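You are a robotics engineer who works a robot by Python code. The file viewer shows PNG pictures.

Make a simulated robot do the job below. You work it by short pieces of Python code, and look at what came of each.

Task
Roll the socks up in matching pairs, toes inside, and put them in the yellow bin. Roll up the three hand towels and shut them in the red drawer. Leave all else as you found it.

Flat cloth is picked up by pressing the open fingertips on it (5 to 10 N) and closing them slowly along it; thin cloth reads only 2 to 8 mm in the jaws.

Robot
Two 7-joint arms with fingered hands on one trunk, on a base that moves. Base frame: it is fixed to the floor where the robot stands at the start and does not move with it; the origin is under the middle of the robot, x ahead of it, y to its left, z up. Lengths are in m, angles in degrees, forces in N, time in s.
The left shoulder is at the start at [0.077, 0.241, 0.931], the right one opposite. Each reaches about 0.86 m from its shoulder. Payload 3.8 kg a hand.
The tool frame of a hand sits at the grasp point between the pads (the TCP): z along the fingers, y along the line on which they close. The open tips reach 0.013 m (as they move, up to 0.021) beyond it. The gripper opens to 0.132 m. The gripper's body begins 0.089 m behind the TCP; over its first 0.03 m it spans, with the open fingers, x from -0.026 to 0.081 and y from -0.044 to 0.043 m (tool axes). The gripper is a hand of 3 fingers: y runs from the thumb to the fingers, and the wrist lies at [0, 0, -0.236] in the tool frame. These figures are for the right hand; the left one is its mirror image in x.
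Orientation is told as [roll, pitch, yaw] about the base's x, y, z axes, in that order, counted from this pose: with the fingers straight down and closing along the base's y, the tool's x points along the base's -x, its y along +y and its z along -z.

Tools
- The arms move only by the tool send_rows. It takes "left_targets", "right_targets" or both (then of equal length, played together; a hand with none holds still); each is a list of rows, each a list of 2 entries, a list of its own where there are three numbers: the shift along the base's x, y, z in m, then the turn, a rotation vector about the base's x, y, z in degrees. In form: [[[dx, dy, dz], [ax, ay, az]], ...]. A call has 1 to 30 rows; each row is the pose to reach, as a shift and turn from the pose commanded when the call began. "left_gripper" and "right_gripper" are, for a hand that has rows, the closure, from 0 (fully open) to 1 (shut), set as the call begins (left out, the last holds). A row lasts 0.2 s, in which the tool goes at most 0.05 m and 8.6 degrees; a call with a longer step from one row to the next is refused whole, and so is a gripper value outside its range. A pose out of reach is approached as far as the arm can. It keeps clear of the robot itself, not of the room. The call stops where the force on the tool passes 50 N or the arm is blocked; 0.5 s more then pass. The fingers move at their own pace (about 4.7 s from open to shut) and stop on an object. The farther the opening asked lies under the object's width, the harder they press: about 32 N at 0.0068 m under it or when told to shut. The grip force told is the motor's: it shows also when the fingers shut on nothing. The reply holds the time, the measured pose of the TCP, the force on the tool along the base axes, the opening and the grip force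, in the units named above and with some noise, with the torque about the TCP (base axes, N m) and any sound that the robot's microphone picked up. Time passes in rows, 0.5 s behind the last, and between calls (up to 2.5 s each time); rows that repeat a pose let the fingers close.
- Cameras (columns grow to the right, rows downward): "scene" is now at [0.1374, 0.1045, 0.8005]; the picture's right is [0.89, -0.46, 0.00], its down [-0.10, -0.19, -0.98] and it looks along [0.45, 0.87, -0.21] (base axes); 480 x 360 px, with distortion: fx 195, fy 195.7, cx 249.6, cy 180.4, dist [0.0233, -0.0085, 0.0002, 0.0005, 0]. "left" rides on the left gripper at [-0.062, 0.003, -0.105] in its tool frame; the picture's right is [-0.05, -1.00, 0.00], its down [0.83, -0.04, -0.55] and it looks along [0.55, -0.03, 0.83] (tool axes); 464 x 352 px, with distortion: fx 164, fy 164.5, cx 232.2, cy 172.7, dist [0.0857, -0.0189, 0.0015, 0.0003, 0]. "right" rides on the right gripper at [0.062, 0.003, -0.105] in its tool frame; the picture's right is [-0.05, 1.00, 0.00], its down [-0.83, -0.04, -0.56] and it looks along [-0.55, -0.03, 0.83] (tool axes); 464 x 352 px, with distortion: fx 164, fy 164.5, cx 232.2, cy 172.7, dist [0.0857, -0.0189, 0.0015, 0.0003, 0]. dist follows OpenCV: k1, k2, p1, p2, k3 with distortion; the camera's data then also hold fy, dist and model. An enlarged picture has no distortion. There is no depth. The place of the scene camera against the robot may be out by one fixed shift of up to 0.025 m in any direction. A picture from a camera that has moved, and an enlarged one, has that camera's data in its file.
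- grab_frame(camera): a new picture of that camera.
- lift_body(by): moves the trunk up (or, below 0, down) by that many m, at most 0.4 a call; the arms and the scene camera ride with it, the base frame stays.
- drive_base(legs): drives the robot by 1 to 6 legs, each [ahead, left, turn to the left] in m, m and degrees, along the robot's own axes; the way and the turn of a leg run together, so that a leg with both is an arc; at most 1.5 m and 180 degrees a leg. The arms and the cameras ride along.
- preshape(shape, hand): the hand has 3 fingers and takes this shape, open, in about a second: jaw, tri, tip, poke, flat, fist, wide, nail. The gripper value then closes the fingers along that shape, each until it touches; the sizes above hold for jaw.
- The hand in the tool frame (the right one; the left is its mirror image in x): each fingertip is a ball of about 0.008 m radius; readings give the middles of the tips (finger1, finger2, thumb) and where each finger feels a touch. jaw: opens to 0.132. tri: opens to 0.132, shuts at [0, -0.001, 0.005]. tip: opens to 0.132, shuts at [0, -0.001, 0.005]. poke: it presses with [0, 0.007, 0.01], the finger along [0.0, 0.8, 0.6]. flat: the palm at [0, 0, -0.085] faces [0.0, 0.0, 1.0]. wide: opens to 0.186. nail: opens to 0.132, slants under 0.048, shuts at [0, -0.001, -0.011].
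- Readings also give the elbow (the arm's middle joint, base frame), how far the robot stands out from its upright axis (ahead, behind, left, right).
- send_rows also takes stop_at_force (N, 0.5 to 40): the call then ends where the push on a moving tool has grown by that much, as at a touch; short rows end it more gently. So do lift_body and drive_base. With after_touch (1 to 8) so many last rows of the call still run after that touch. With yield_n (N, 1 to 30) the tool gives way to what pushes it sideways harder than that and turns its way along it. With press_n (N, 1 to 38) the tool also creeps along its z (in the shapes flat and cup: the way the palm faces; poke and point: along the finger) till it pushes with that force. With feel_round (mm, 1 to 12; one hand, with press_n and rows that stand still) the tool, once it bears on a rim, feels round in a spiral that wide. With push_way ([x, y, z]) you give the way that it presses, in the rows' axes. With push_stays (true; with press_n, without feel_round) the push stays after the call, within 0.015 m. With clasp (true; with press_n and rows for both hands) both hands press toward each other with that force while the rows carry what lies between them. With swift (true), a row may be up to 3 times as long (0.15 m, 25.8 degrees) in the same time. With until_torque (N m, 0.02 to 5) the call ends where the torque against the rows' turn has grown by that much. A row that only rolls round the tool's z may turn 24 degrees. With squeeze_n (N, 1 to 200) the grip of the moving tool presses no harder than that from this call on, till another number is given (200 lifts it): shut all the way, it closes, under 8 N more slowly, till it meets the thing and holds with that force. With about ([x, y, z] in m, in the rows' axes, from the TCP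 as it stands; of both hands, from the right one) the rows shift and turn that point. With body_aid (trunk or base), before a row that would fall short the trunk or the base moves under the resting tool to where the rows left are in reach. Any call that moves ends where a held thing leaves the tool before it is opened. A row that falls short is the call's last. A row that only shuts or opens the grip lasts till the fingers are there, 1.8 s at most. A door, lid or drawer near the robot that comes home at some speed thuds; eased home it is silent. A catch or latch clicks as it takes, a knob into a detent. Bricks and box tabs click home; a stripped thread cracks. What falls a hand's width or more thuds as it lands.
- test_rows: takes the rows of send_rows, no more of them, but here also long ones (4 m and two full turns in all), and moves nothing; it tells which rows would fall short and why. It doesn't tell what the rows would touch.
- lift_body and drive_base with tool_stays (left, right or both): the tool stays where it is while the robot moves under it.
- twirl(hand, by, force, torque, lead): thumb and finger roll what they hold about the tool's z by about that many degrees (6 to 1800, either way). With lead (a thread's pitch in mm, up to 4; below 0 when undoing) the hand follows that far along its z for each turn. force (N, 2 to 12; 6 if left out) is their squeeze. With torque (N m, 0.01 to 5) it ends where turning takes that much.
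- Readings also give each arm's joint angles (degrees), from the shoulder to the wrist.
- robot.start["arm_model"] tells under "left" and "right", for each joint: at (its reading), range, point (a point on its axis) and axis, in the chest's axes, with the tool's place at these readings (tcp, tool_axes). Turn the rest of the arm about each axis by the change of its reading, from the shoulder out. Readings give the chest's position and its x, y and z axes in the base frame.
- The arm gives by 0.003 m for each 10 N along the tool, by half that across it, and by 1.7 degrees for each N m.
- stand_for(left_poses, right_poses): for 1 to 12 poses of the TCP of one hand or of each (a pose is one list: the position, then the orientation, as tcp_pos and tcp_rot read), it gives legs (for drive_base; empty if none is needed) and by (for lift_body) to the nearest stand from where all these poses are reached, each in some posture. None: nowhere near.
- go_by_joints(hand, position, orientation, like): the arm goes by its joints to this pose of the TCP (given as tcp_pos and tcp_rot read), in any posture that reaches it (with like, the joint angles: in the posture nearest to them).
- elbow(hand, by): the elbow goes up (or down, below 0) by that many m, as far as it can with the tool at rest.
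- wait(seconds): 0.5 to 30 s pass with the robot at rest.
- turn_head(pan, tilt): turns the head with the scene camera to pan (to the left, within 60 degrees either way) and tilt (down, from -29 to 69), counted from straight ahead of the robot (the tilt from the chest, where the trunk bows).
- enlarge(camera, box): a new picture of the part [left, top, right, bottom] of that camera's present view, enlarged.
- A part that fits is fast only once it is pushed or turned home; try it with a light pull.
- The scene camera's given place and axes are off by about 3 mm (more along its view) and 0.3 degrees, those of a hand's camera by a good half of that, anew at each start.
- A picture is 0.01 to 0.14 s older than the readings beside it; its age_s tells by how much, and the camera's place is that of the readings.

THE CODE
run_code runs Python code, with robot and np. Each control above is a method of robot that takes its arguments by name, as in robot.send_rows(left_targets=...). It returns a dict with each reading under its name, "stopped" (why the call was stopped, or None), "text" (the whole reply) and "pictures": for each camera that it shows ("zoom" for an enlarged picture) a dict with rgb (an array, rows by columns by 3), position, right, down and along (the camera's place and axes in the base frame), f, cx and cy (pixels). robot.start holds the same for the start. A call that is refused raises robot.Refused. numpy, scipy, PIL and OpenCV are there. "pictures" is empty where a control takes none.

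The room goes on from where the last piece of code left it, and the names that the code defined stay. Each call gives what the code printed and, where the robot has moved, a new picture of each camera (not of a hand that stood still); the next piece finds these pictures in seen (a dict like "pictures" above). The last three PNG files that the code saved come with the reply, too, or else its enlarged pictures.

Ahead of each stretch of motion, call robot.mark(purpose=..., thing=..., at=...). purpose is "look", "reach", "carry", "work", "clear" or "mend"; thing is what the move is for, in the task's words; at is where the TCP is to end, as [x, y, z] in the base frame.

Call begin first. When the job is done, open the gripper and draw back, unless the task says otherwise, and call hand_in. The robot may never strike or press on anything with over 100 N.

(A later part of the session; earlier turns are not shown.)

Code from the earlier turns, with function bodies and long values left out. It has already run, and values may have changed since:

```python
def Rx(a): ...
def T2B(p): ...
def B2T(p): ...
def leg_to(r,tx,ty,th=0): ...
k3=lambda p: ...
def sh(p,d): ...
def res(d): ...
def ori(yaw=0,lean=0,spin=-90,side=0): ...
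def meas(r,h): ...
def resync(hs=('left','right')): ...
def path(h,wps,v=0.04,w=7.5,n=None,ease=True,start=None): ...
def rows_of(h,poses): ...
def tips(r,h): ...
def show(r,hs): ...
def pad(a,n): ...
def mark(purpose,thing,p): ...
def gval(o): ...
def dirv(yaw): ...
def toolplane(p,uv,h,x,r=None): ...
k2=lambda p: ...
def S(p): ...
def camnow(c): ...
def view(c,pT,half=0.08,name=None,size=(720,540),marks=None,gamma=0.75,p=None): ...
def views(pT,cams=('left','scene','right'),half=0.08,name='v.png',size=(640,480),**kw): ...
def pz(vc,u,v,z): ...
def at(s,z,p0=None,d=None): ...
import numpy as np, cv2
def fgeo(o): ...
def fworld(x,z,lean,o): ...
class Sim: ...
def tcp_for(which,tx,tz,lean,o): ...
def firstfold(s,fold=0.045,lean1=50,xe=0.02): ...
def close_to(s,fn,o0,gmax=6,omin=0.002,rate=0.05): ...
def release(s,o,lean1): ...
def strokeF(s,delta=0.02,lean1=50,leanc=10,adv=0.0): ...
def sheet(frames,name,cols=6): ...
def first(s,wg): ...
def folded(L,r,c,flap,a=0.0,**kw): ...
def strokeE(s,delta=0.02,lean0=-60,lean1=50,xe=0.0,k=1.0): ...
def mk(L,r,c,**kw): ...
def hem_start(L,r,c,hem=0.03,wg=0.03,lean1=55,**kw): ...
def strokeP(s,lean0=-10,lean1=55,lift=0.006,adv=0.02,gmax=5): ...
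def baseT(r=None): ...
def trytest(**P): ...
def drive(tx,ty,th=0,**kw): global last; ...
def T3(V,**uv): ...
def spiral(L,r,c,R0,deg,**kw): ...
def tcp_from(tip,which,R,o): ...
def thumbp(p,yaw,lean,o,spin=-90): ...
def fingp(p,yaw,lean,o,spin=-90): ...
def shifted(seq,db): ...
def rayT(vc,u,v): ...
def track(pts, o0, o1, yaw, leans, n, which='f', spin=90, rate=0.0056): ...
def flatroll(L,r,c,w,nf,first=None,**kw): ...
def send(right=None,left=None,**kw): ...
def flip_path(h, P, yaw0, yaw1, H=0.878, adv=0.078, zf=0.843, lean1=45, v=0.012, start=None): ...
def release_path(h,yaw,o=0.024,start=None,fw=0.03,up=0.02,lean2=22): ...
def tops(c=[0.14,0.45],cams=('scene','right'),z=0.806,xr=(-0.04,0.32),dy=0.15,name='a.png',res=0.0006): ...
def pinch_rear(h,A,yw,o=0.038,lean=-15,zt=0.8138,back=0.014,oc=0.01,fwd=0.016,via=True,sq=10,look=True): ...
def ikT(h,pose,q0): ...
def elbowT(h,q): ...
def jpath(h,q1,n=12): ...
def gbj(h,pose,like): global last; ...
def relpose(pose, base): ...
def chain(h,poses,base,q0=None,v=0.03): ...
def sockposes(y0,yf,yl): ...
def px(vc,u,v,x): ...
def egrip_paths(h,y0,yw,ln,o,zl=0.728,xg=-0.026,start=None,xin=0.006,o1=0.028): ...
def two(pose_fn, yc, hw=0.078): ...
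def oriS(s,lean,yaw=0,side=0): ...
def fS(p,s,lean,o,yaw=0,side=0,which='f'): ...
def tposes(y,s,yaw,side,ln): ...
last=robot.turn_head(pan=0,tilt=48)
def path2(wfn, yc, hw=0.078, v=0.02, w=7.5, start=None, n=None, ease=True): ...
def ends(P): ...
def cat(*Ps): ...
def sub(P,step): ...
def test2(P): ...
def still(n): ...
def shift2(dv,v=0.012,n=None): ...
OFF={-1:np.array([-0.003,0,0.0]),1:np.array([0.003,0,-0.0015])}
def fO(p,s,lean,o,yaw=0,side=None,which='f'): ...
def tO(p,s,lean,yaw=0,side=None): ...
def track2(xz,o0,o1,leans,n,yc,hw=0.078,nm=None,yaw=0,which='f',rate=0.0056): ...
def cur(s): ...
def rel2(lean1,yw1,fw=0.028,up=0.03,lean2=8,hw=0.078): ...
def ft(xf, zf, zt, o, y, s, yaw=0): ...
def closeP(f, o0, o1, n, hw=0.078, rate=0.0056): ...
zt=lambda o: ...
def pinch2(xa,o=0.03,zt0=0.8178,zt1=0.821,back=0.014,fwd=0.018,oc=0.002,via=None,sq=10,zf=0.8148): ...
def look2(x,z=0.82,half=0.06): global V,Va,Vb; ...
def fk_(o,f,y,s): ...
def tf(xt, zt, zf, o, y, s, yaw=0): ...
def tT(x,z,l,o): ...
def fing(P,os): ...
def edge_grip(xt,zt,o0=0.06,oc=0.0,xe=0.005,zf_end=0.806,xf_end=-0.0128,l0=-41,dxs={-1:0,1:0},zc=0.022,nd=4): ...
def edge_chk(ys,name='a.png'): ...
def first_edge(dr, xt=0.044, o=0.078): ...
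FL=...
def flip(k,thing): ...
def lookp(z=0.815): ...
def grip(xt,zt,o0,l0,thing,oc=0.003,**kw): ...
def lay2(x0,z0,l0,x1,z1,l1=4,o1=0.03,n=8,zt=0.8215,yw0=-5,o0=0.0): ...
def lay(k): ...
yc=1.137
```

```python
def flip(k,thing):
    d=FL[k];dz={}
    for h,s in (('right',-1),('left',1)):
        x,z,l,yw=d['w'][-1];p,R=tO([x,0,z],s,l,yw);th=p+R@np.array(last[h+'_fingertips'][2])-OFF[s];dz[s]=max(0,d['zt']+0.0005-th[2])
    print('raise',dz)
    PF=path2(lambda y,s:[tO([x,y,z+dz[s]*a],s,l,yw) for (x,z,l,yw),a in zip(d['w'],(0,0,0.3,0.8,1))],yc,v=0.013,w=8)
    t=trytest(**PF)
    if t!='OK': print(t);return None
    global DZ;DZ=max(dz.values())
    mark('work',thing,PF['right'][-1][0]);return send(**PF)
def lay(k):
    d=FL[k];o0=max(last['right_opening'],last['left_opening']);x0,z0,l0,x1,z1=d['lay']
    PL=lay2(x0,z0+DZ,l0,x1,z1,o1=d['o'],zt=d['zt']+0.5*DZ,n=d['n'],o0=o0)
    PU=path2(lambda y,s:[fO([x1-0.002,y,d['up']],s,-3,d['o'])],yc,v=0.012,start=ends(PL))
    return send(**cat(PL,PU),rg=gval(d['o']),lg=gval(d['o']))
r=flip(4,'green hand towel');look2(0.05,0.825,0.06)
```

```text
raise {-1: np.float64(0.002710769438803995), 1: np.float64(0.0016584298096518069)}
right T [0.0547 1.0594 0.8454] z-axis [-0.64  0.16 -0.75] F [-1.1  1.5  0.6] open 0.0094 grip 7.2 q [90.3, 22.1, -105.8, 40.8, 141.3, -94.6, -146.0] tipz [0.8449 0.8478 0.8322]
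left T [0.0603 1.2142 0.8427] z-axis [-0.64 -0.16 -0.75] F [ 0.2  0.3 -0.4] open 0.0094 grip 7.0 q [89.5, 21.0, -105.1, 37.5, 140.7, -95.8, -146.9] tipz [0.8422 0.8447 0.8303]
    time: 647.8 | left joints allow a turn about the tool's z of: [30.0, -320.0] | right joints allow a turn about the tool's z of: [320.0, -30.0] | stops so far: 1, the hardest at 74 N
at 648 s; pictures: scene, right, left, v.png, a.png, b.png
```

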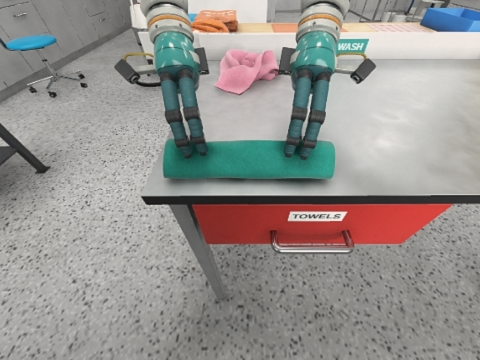

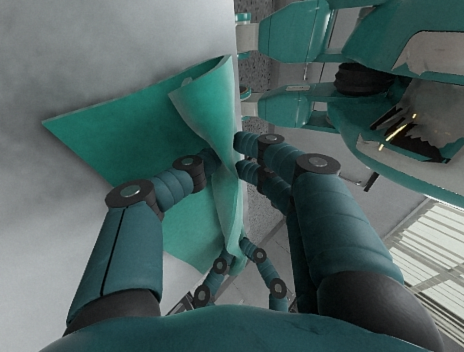

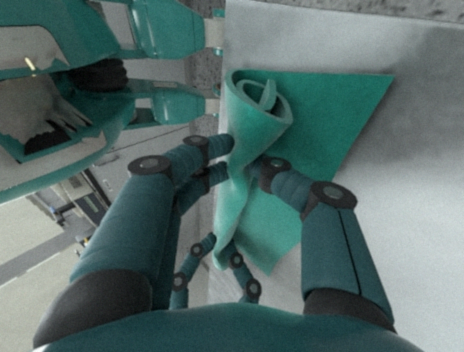

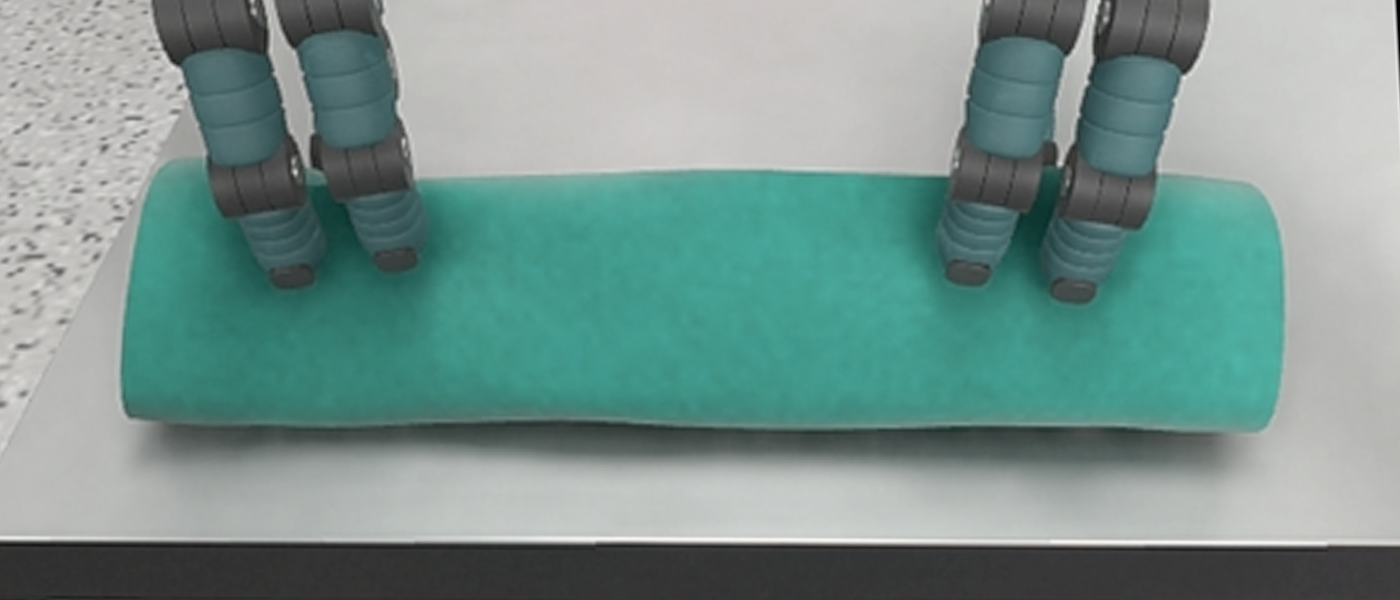

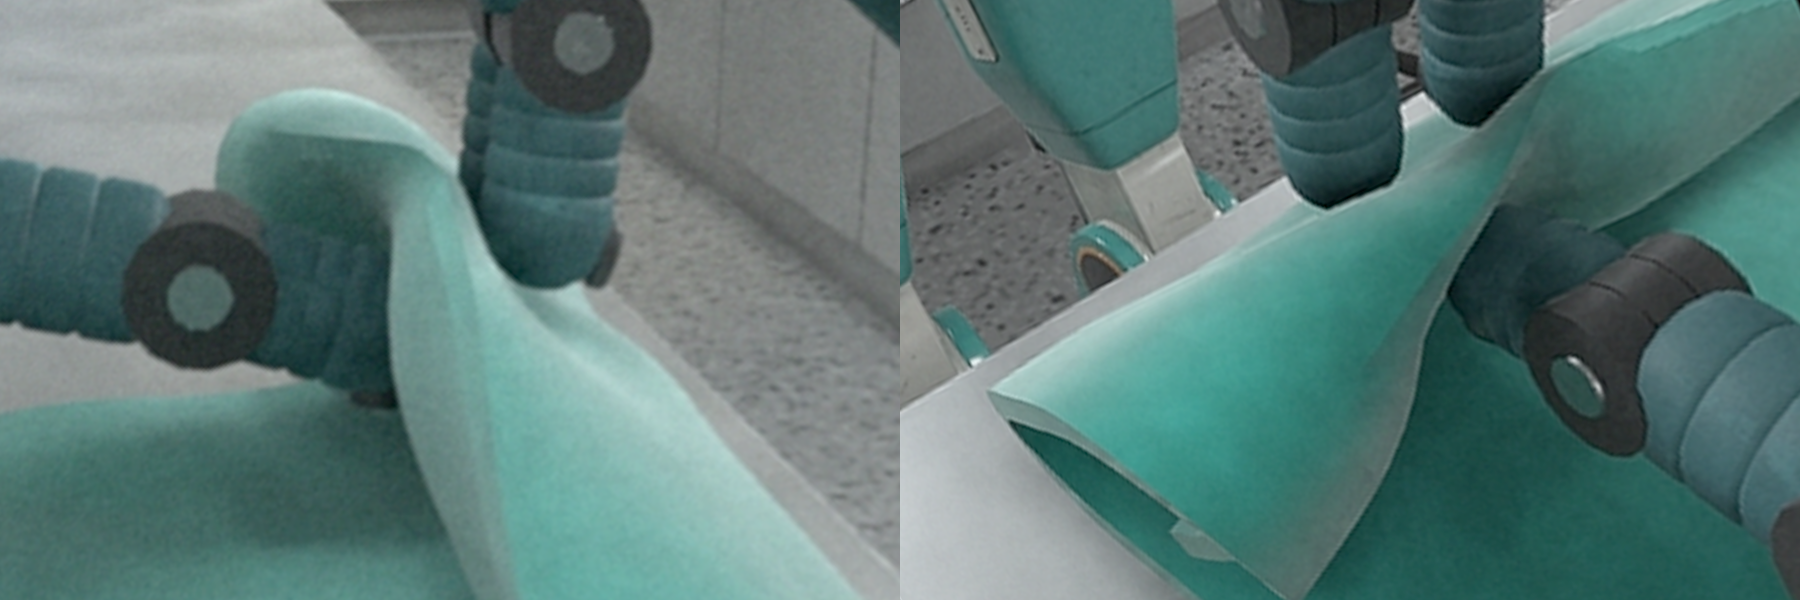

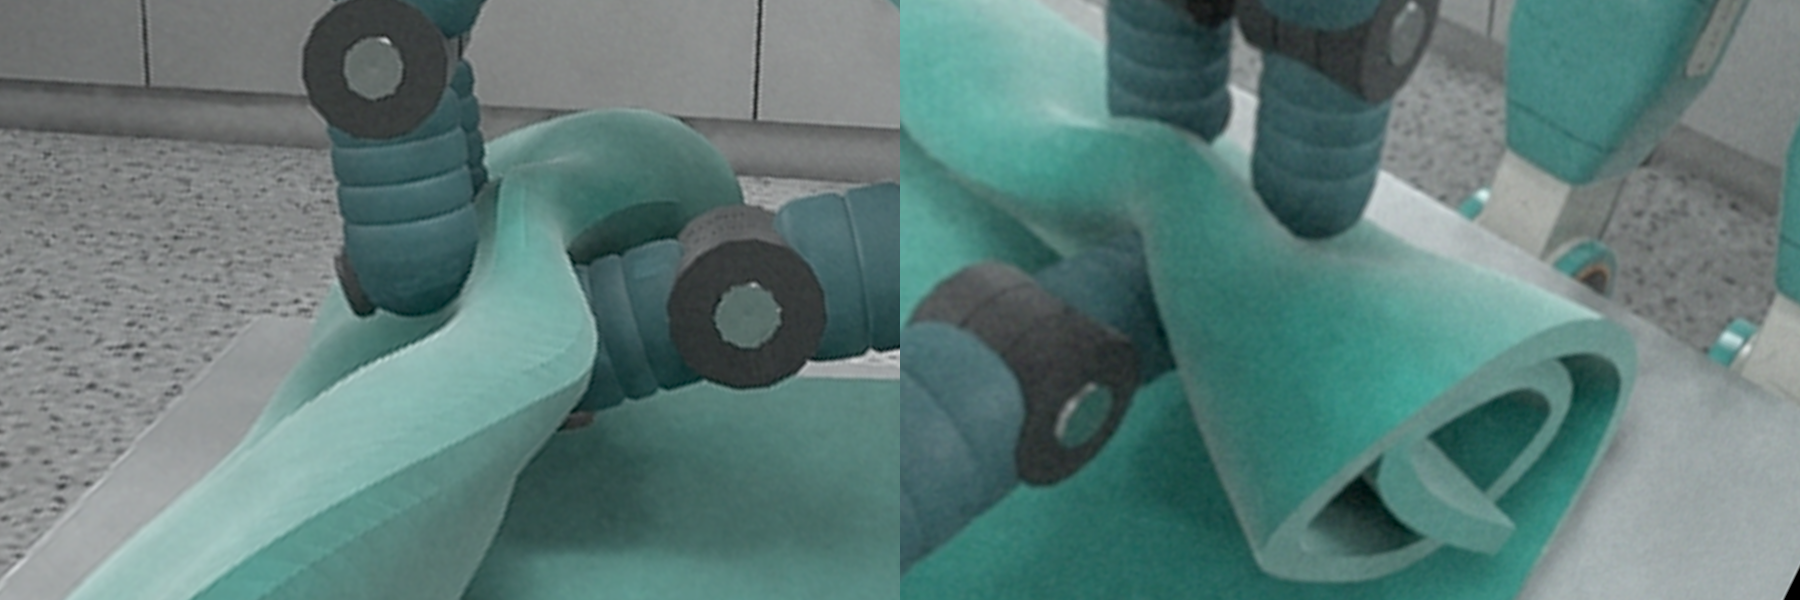

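```python
r=lay(4);lookp(0.82)
```

```text
right T [0.0901 1.0588 0.8676] z-axis [ 0.05  0.1  -0.99] F [-1.1  1.   0.1] open 0.0403 grip 0.1 q [109.1, 41.2, -115.1, 94.6, 106.4, -46.7, -114.8] tipz [0.8593 0.8624 0.8645]
left T [0.0962 1.2149 0.8665] z-axis [ 0.05 -0.11 -0.99] F [-0.4  0.4 -0.8] open 0.0414 grip 0.1 q [107.1, 41.8, -112.8, 93.2, 105.6, -48.4, -115.8] tipz [0.8593 0.8616 0.8647]
    time: 650.9 | left joints allow a turn about the tool's z of: [50.0, -320.0] | right joints allow a turn about the tool's z of: [320.0, -60.0] | stops so far: 1, the hardest at 74 N
at 651 s; pictures: scene, right, left, a.png, b.png, v.png
```

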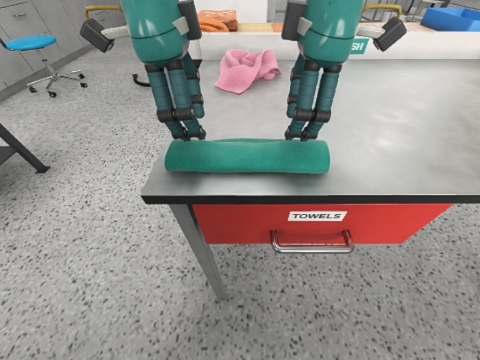

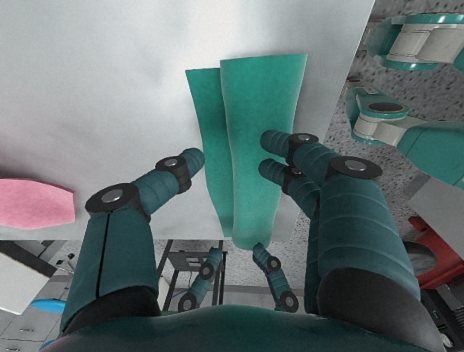

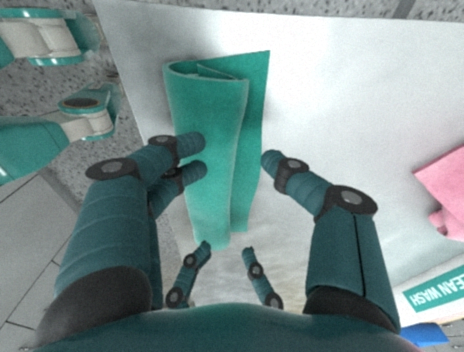

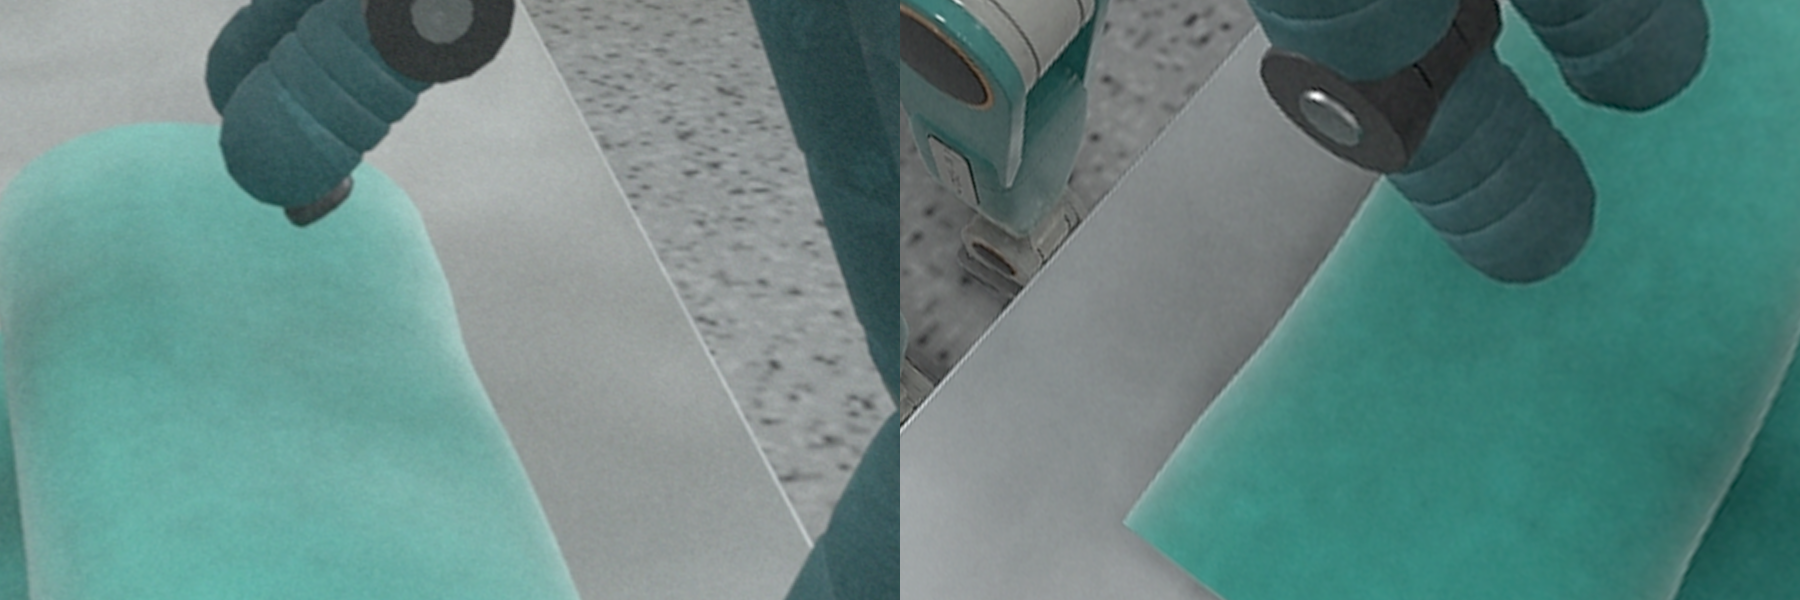

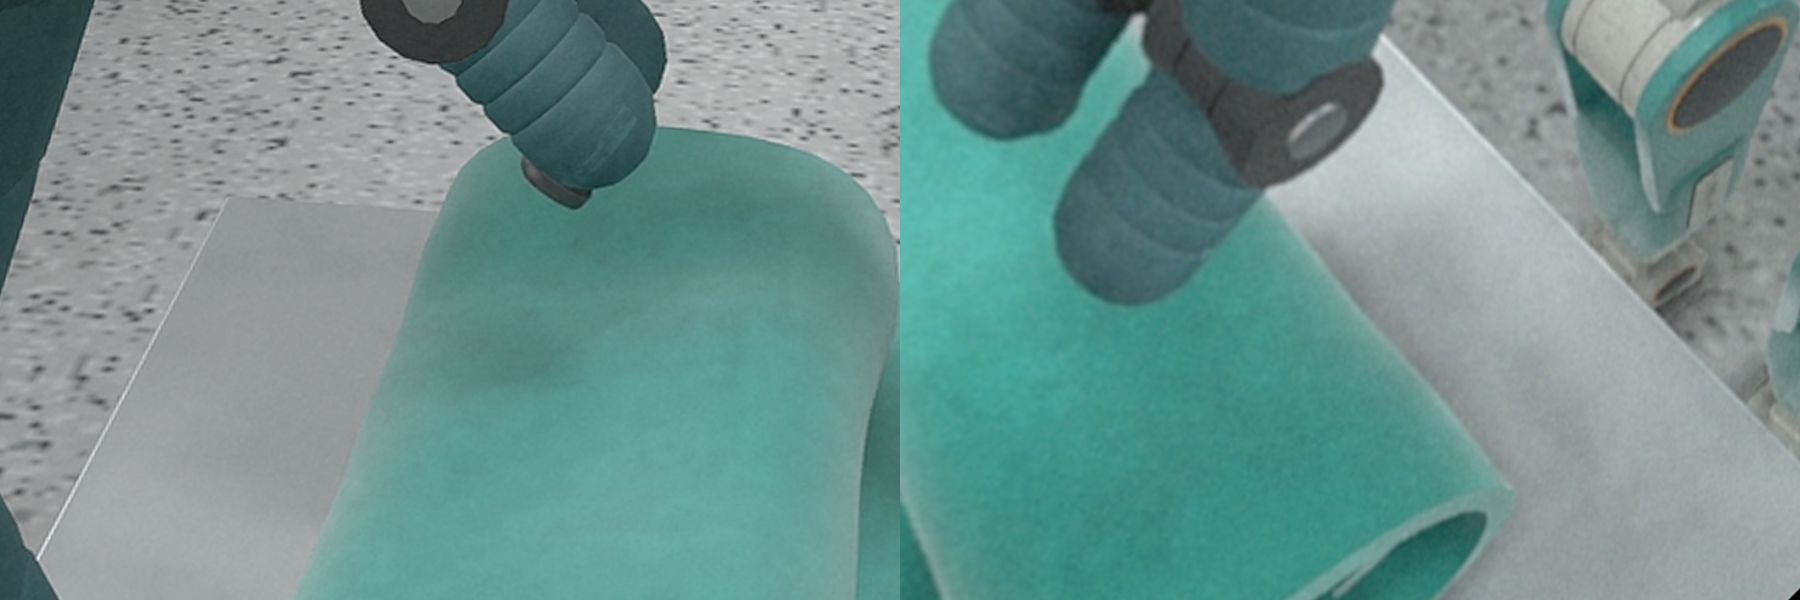

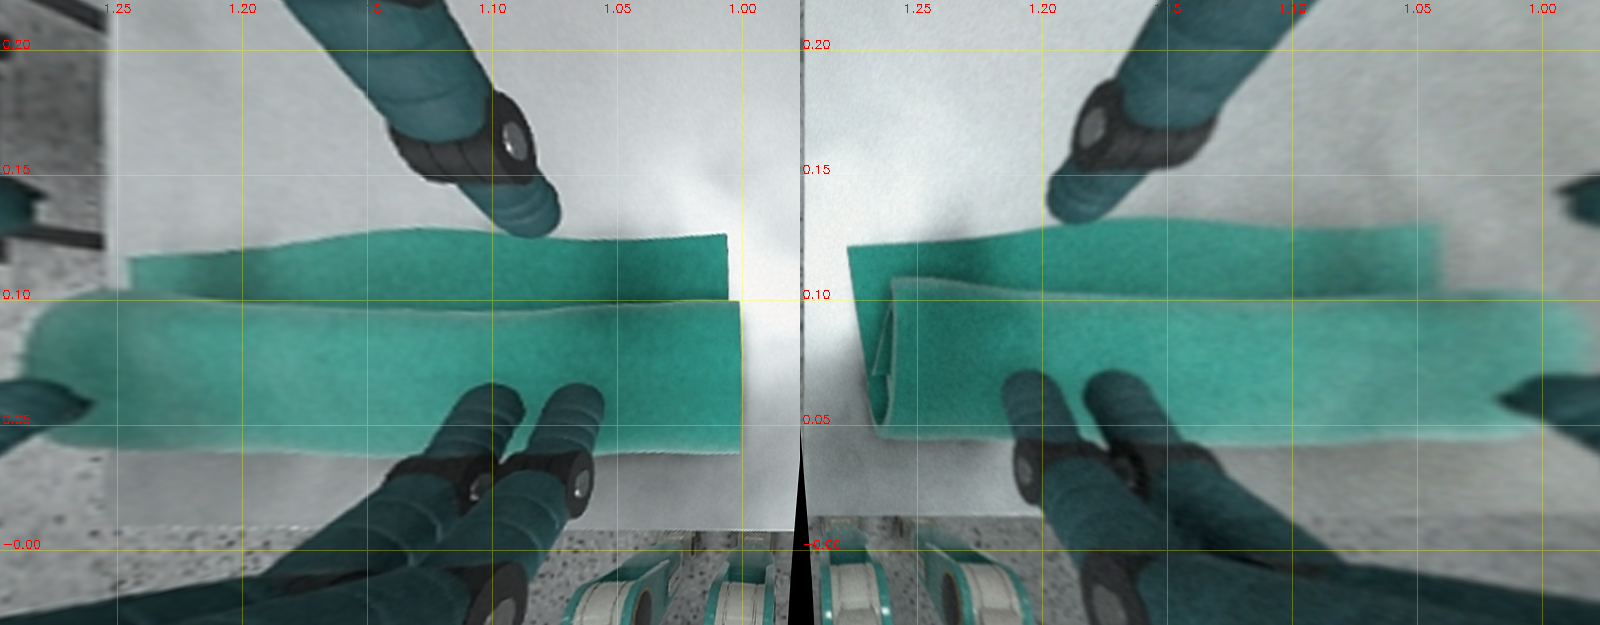

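```python
r=grip(0.068,0.828,0.083,-28,'green hand towel',oc=0.006,xf_end=-0.0142,zf_end=0.8088,xe=0.004,zc=0.034,nd=7)
```

```text
finger x at touchdown [-0.0231 -0.0206 -0.0194 -0.0231 -0.0206 -0.0194]
right T [-0.0134  1.0595  0.8201] z-axis [ 0.76  0.11 -0.64] F [-0.9  1.   0.1] open 0.012 grip 6.7 q [93.4, 27.9, -126.5, 131.8, 10.3, -91.6, -33.4] tipz [0.8115 0.8126 0.8316]
left T [-0.0072  1.215   0.8182] z-axis [ 0.76 -0.11 -0.64] F [ 0.1 -0.4 -0.5] open 0.0122 grip 6.8 q [92.3, 29.5, -125.5, 131.1, 9.3, -90.5, -35.1] tipz [0.8098 0.8114 0.8308]
    time: 656.5 | left joints allow a turn about the tool's z of: [170.0, -330.0] | right joints allow a turn about the tool's z of: [330.0, -170.0] | stops so far: 1, the hardest at 74 N
at 657 s; pictures: scene, right, left, v.png, a.png, b.png
```

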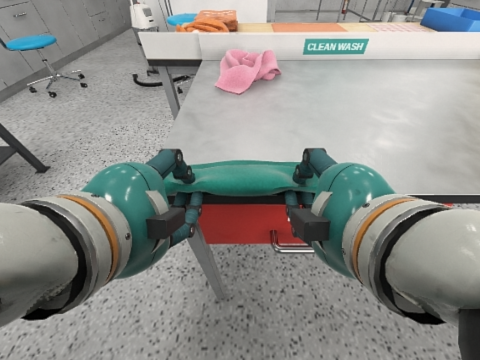

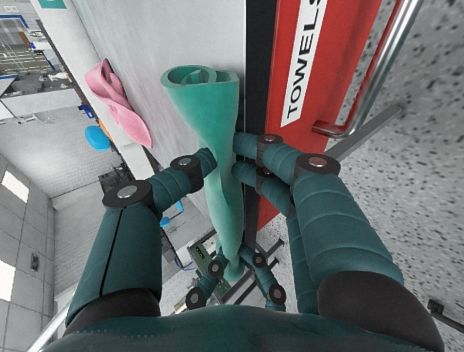

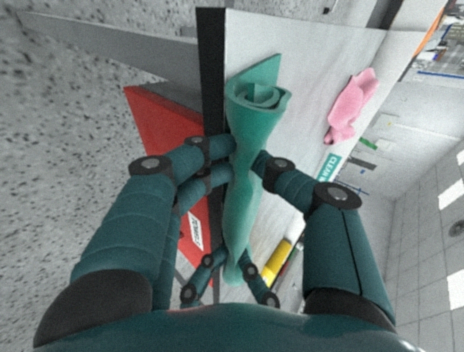

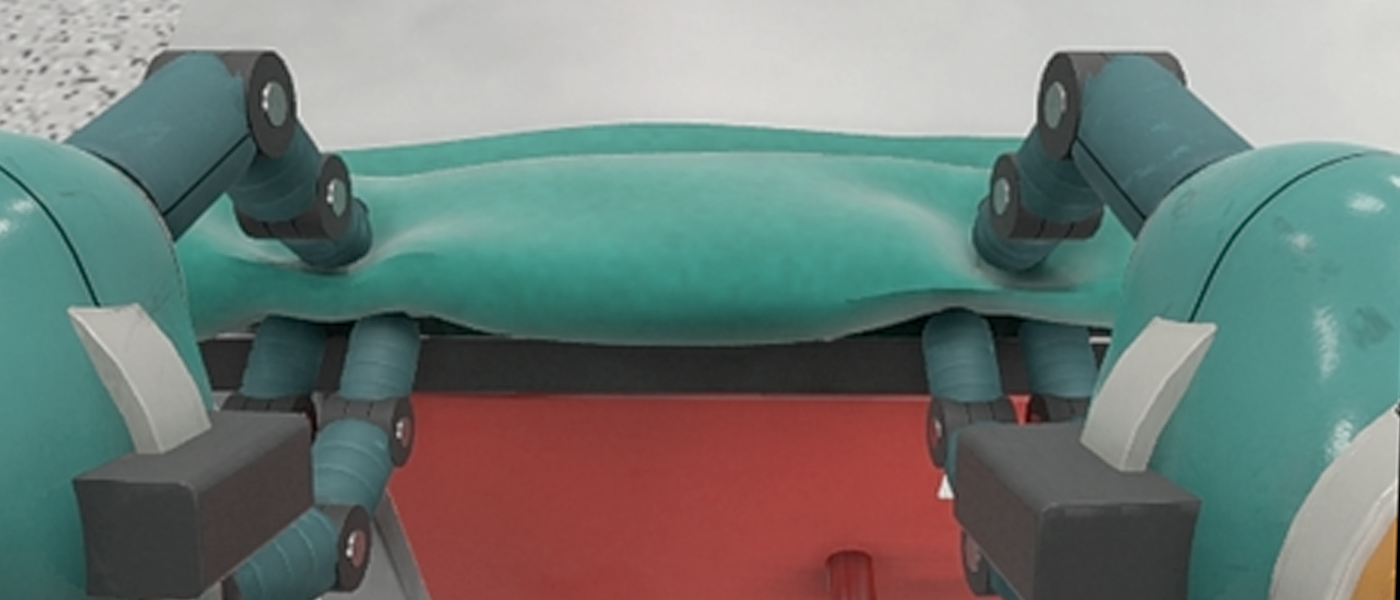

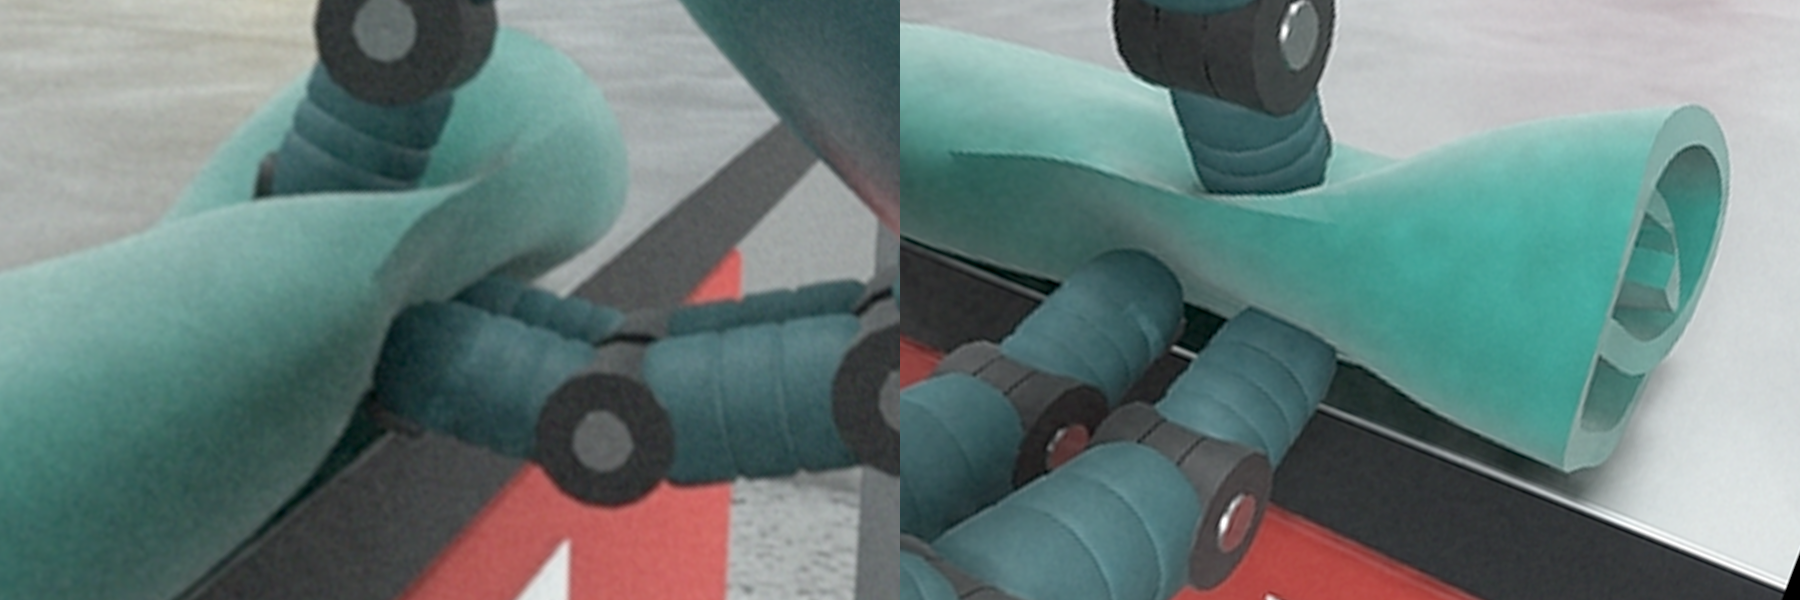

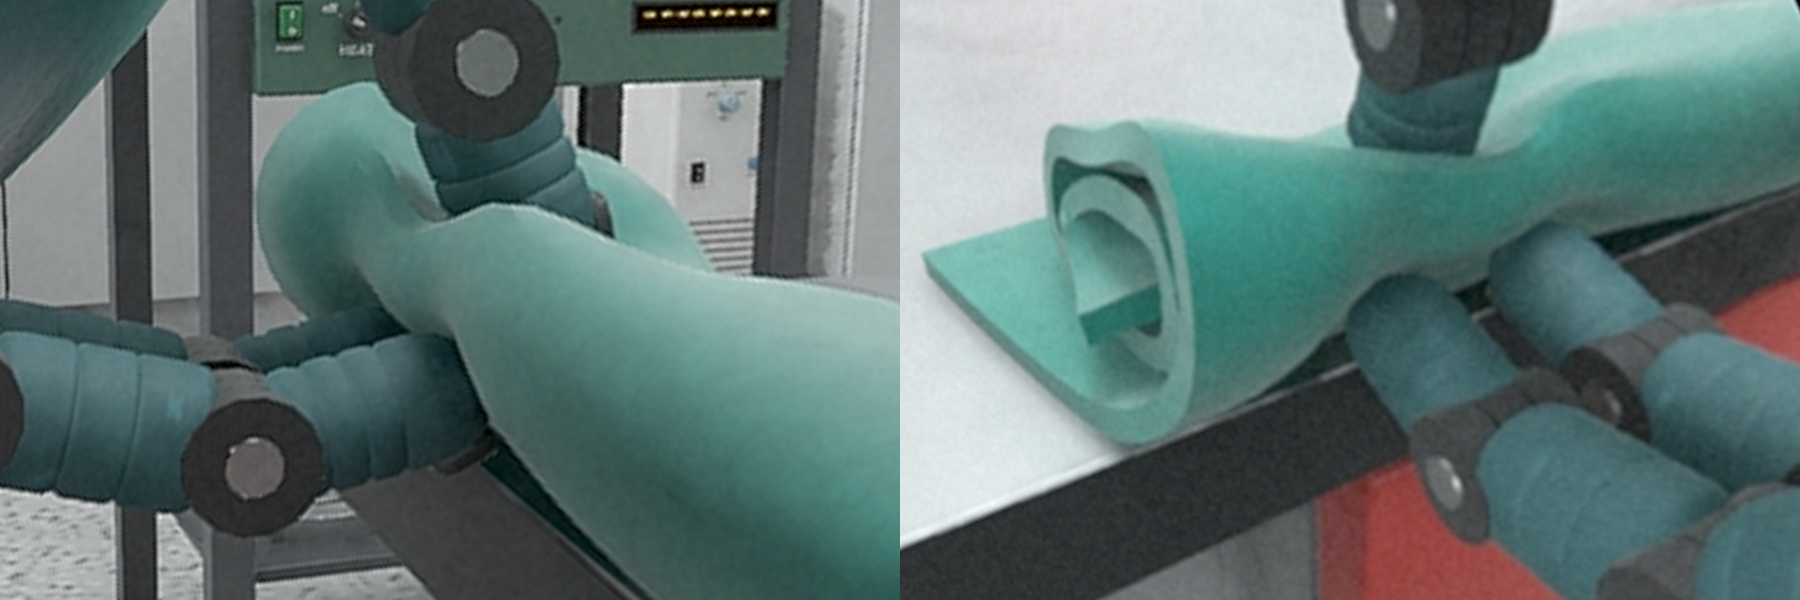

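```python
FL[5]=dict(w=[(-0.006,0.835,-38,0),(0.008,0.849,-10,0),(0.026,0.854,17,-2),(0.042,0.850,33,-4),(0.051,0.844,38,-5)],lay=(0.042,0.846,38,0.053,0.842),o=0.042,zt=0.830,up=0.868,n=9)
r=flip(5,'green hand towel');look2(0.05,0.825,0.06)
```

```text
raise {-1: np.float64(0.0011647779655417079), 1: np.float64(0.0006721115076647743)}
right T [0.0476 1.0594 0.8456] z-axis [-0.6   0.16 -0.78] F [-1.2  1.8  1.3] open 0.011 grip 7.4 q [92.3, 27.0, -106.0, 52.0, 140.0, -87.4, -142.4] tipz [0.8455 0.8481 0.8337]
left T [0.0526 1.2141 0.8438] z-axis [-0.6  -0.16 -0.78] F [ 0.1 -0.  -0.3] open 0.0117 grip 6.8 q [91.4, 26.1, -105.1, 49.2, 139.4, -88.9, -143.0] tipz [0.8439 0.8452 0.831 ]
    time: 659.6 | left joints allow a turn about the tool's z of: [30.0, -320.0] | right joints allow a turn about the tool's z of: [320.0, -30.0] | stops so far: 1, the hardest at 74 N
at 660 s; pictures: scene, right, left, v.png, a.png, b.png
```

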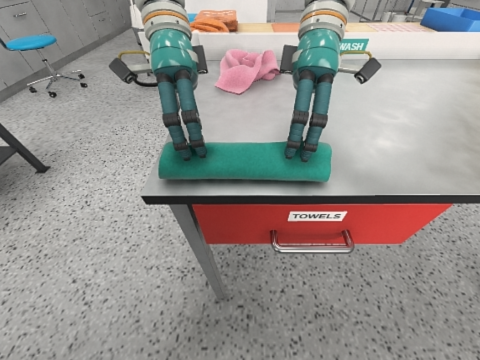

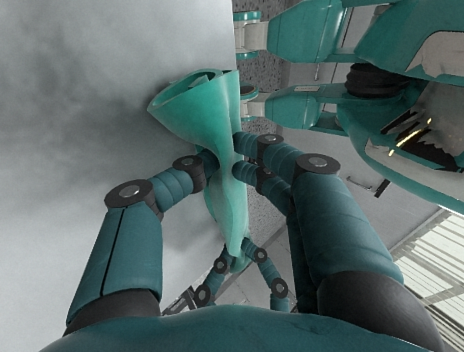

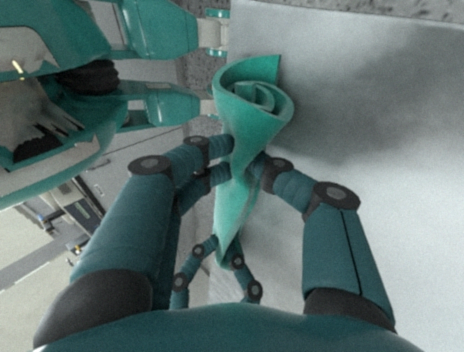

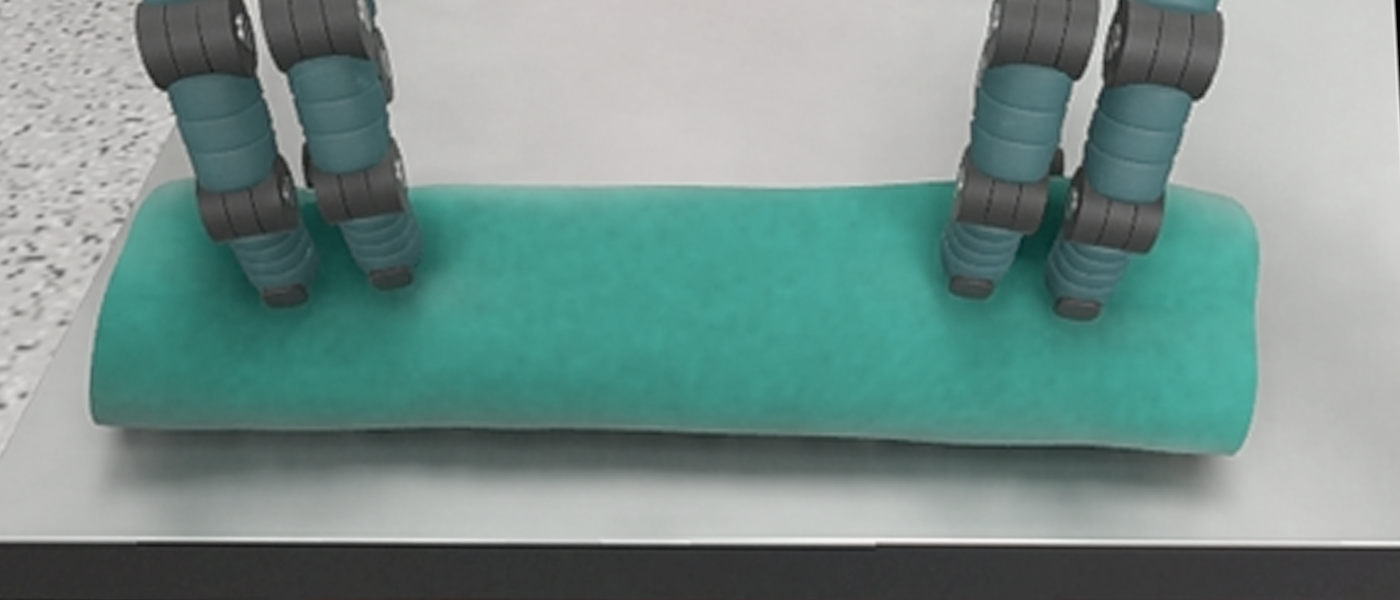

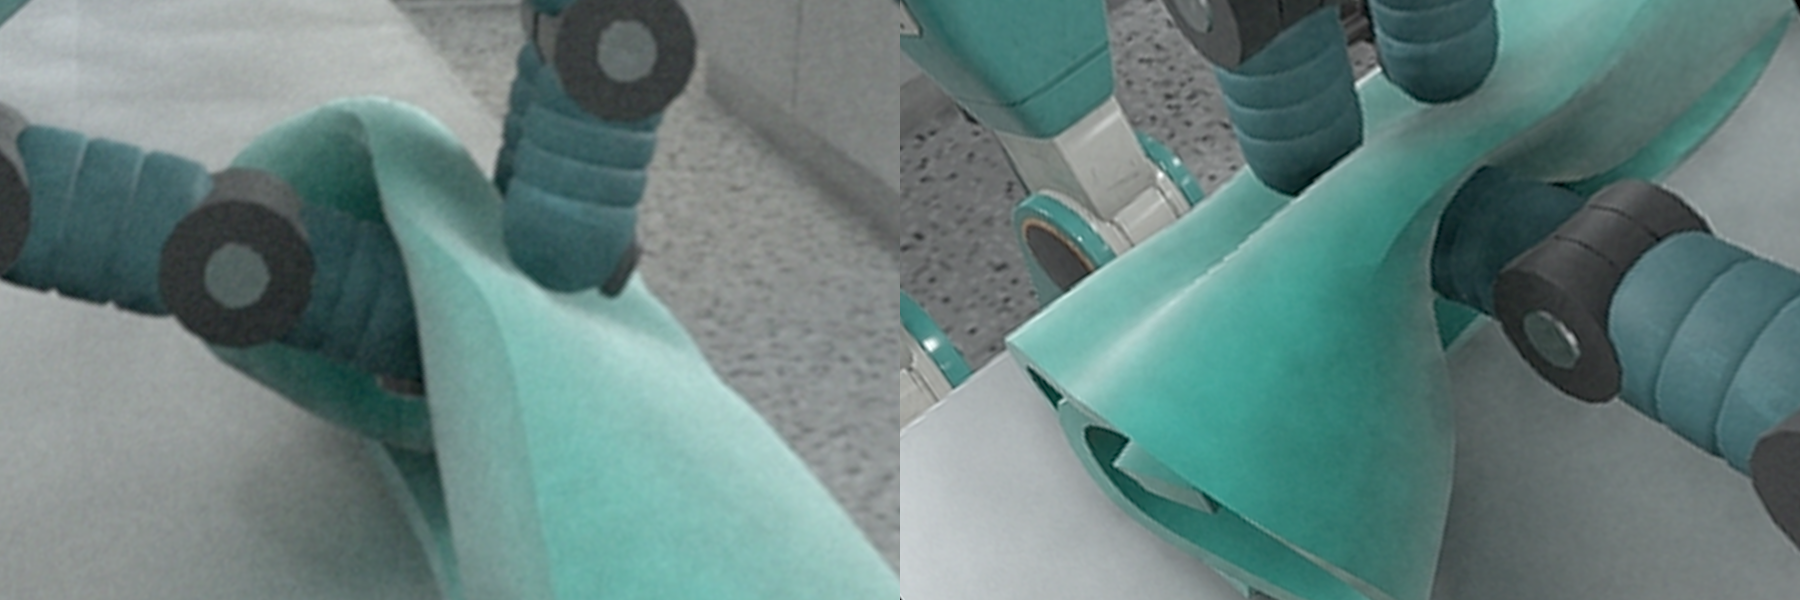

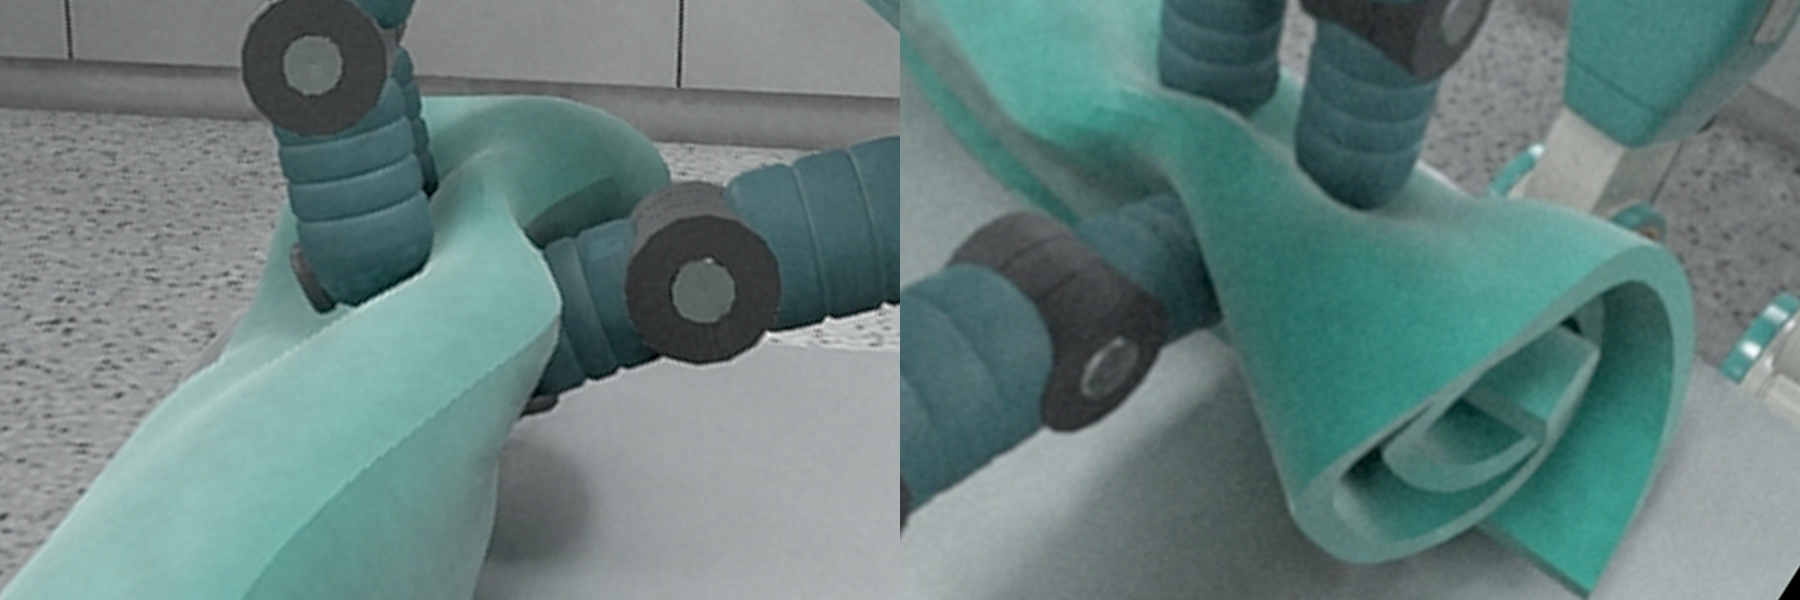

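```python
mark('clear','green hand towel',[0.08,yc-0.078,0.88])
r=lay(5)
mark('reach','pink hand towel',[0.2,yc-0.09,0.94])
P=path2(lambda y,s:[tO([0.11,y,0.905],s,-10),tO([0.2,y+s*0.012,0.94],s,-22)],yc,v=0.028)
print(trytest(**P))
r=send(**P)
V=views([0.055,yc,0.82],('scene',),half=0.17,name='v.png',size=(1200,500))
Va=views([0.43,1.15,0.83],('left','right'),half=0.17,name='a.png',size=(950,900))
```

```text
right T [0.0758 1.0594 0.8738] z-axis [ 0.05  0.1  -0.99] F [-1.6  0.8  0.6] open 0.0426 grip 0.1 q [112.1, 41.9, -117.4, 98.6, 106.5, -44.8, -112.3] tipz [0.866  0.8685 0.8717]
left T [0.0822 1.2158 0.8723] z-axis [ 0.05 -0.11 -0.99] F [ 0.3  0.4 -0.7] open 0.0426 grip 0.0 q [110.7, 42.5, -116.2, 97.4, 106.1, -45.5, -113.2] tipz [0.8648 0.8669 0.8702]
    time: 662.6 | left joints allow a turn about the tool's z of: [60.0, -310.0] | right joints allow a turn about the tool's z of: [310.0, -60.0] | stops so far: 1, the hardest at 74 N
OK
right T [0.1966 1.0474 0.9398] z-axis [ 0.37  0.1  -0.92] F [-1.4  0.6  0.1] open 0.0426 grip 0.1 q [115.6, 42.4, -117.8, 89.2, 95.6, -40.9, -111.7] tipz [0.9229 0.9255 0.9475]
left T [0.2023 1.2262 0.9386] z-axis [ 0.37 -0.11 -0.92] F [ 0.2 -0.2 -0.9] open 0.0426 grip 0.0 q [114.1, 42.7, -116.1, 87.5, 96.2, -41.8, -113.8] tipz [0.9224 0.9242 0.9463]
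    time: 664.5 | left joints allow a turn about the tool's z of: [60.0, -300.0] | right joints allow a turn about the tool's z of: [300.0, -60.0] | stops so far: 1, the hardest at 74 N
at 664 s; pictures: scene, right, left, v.png, a.png
```

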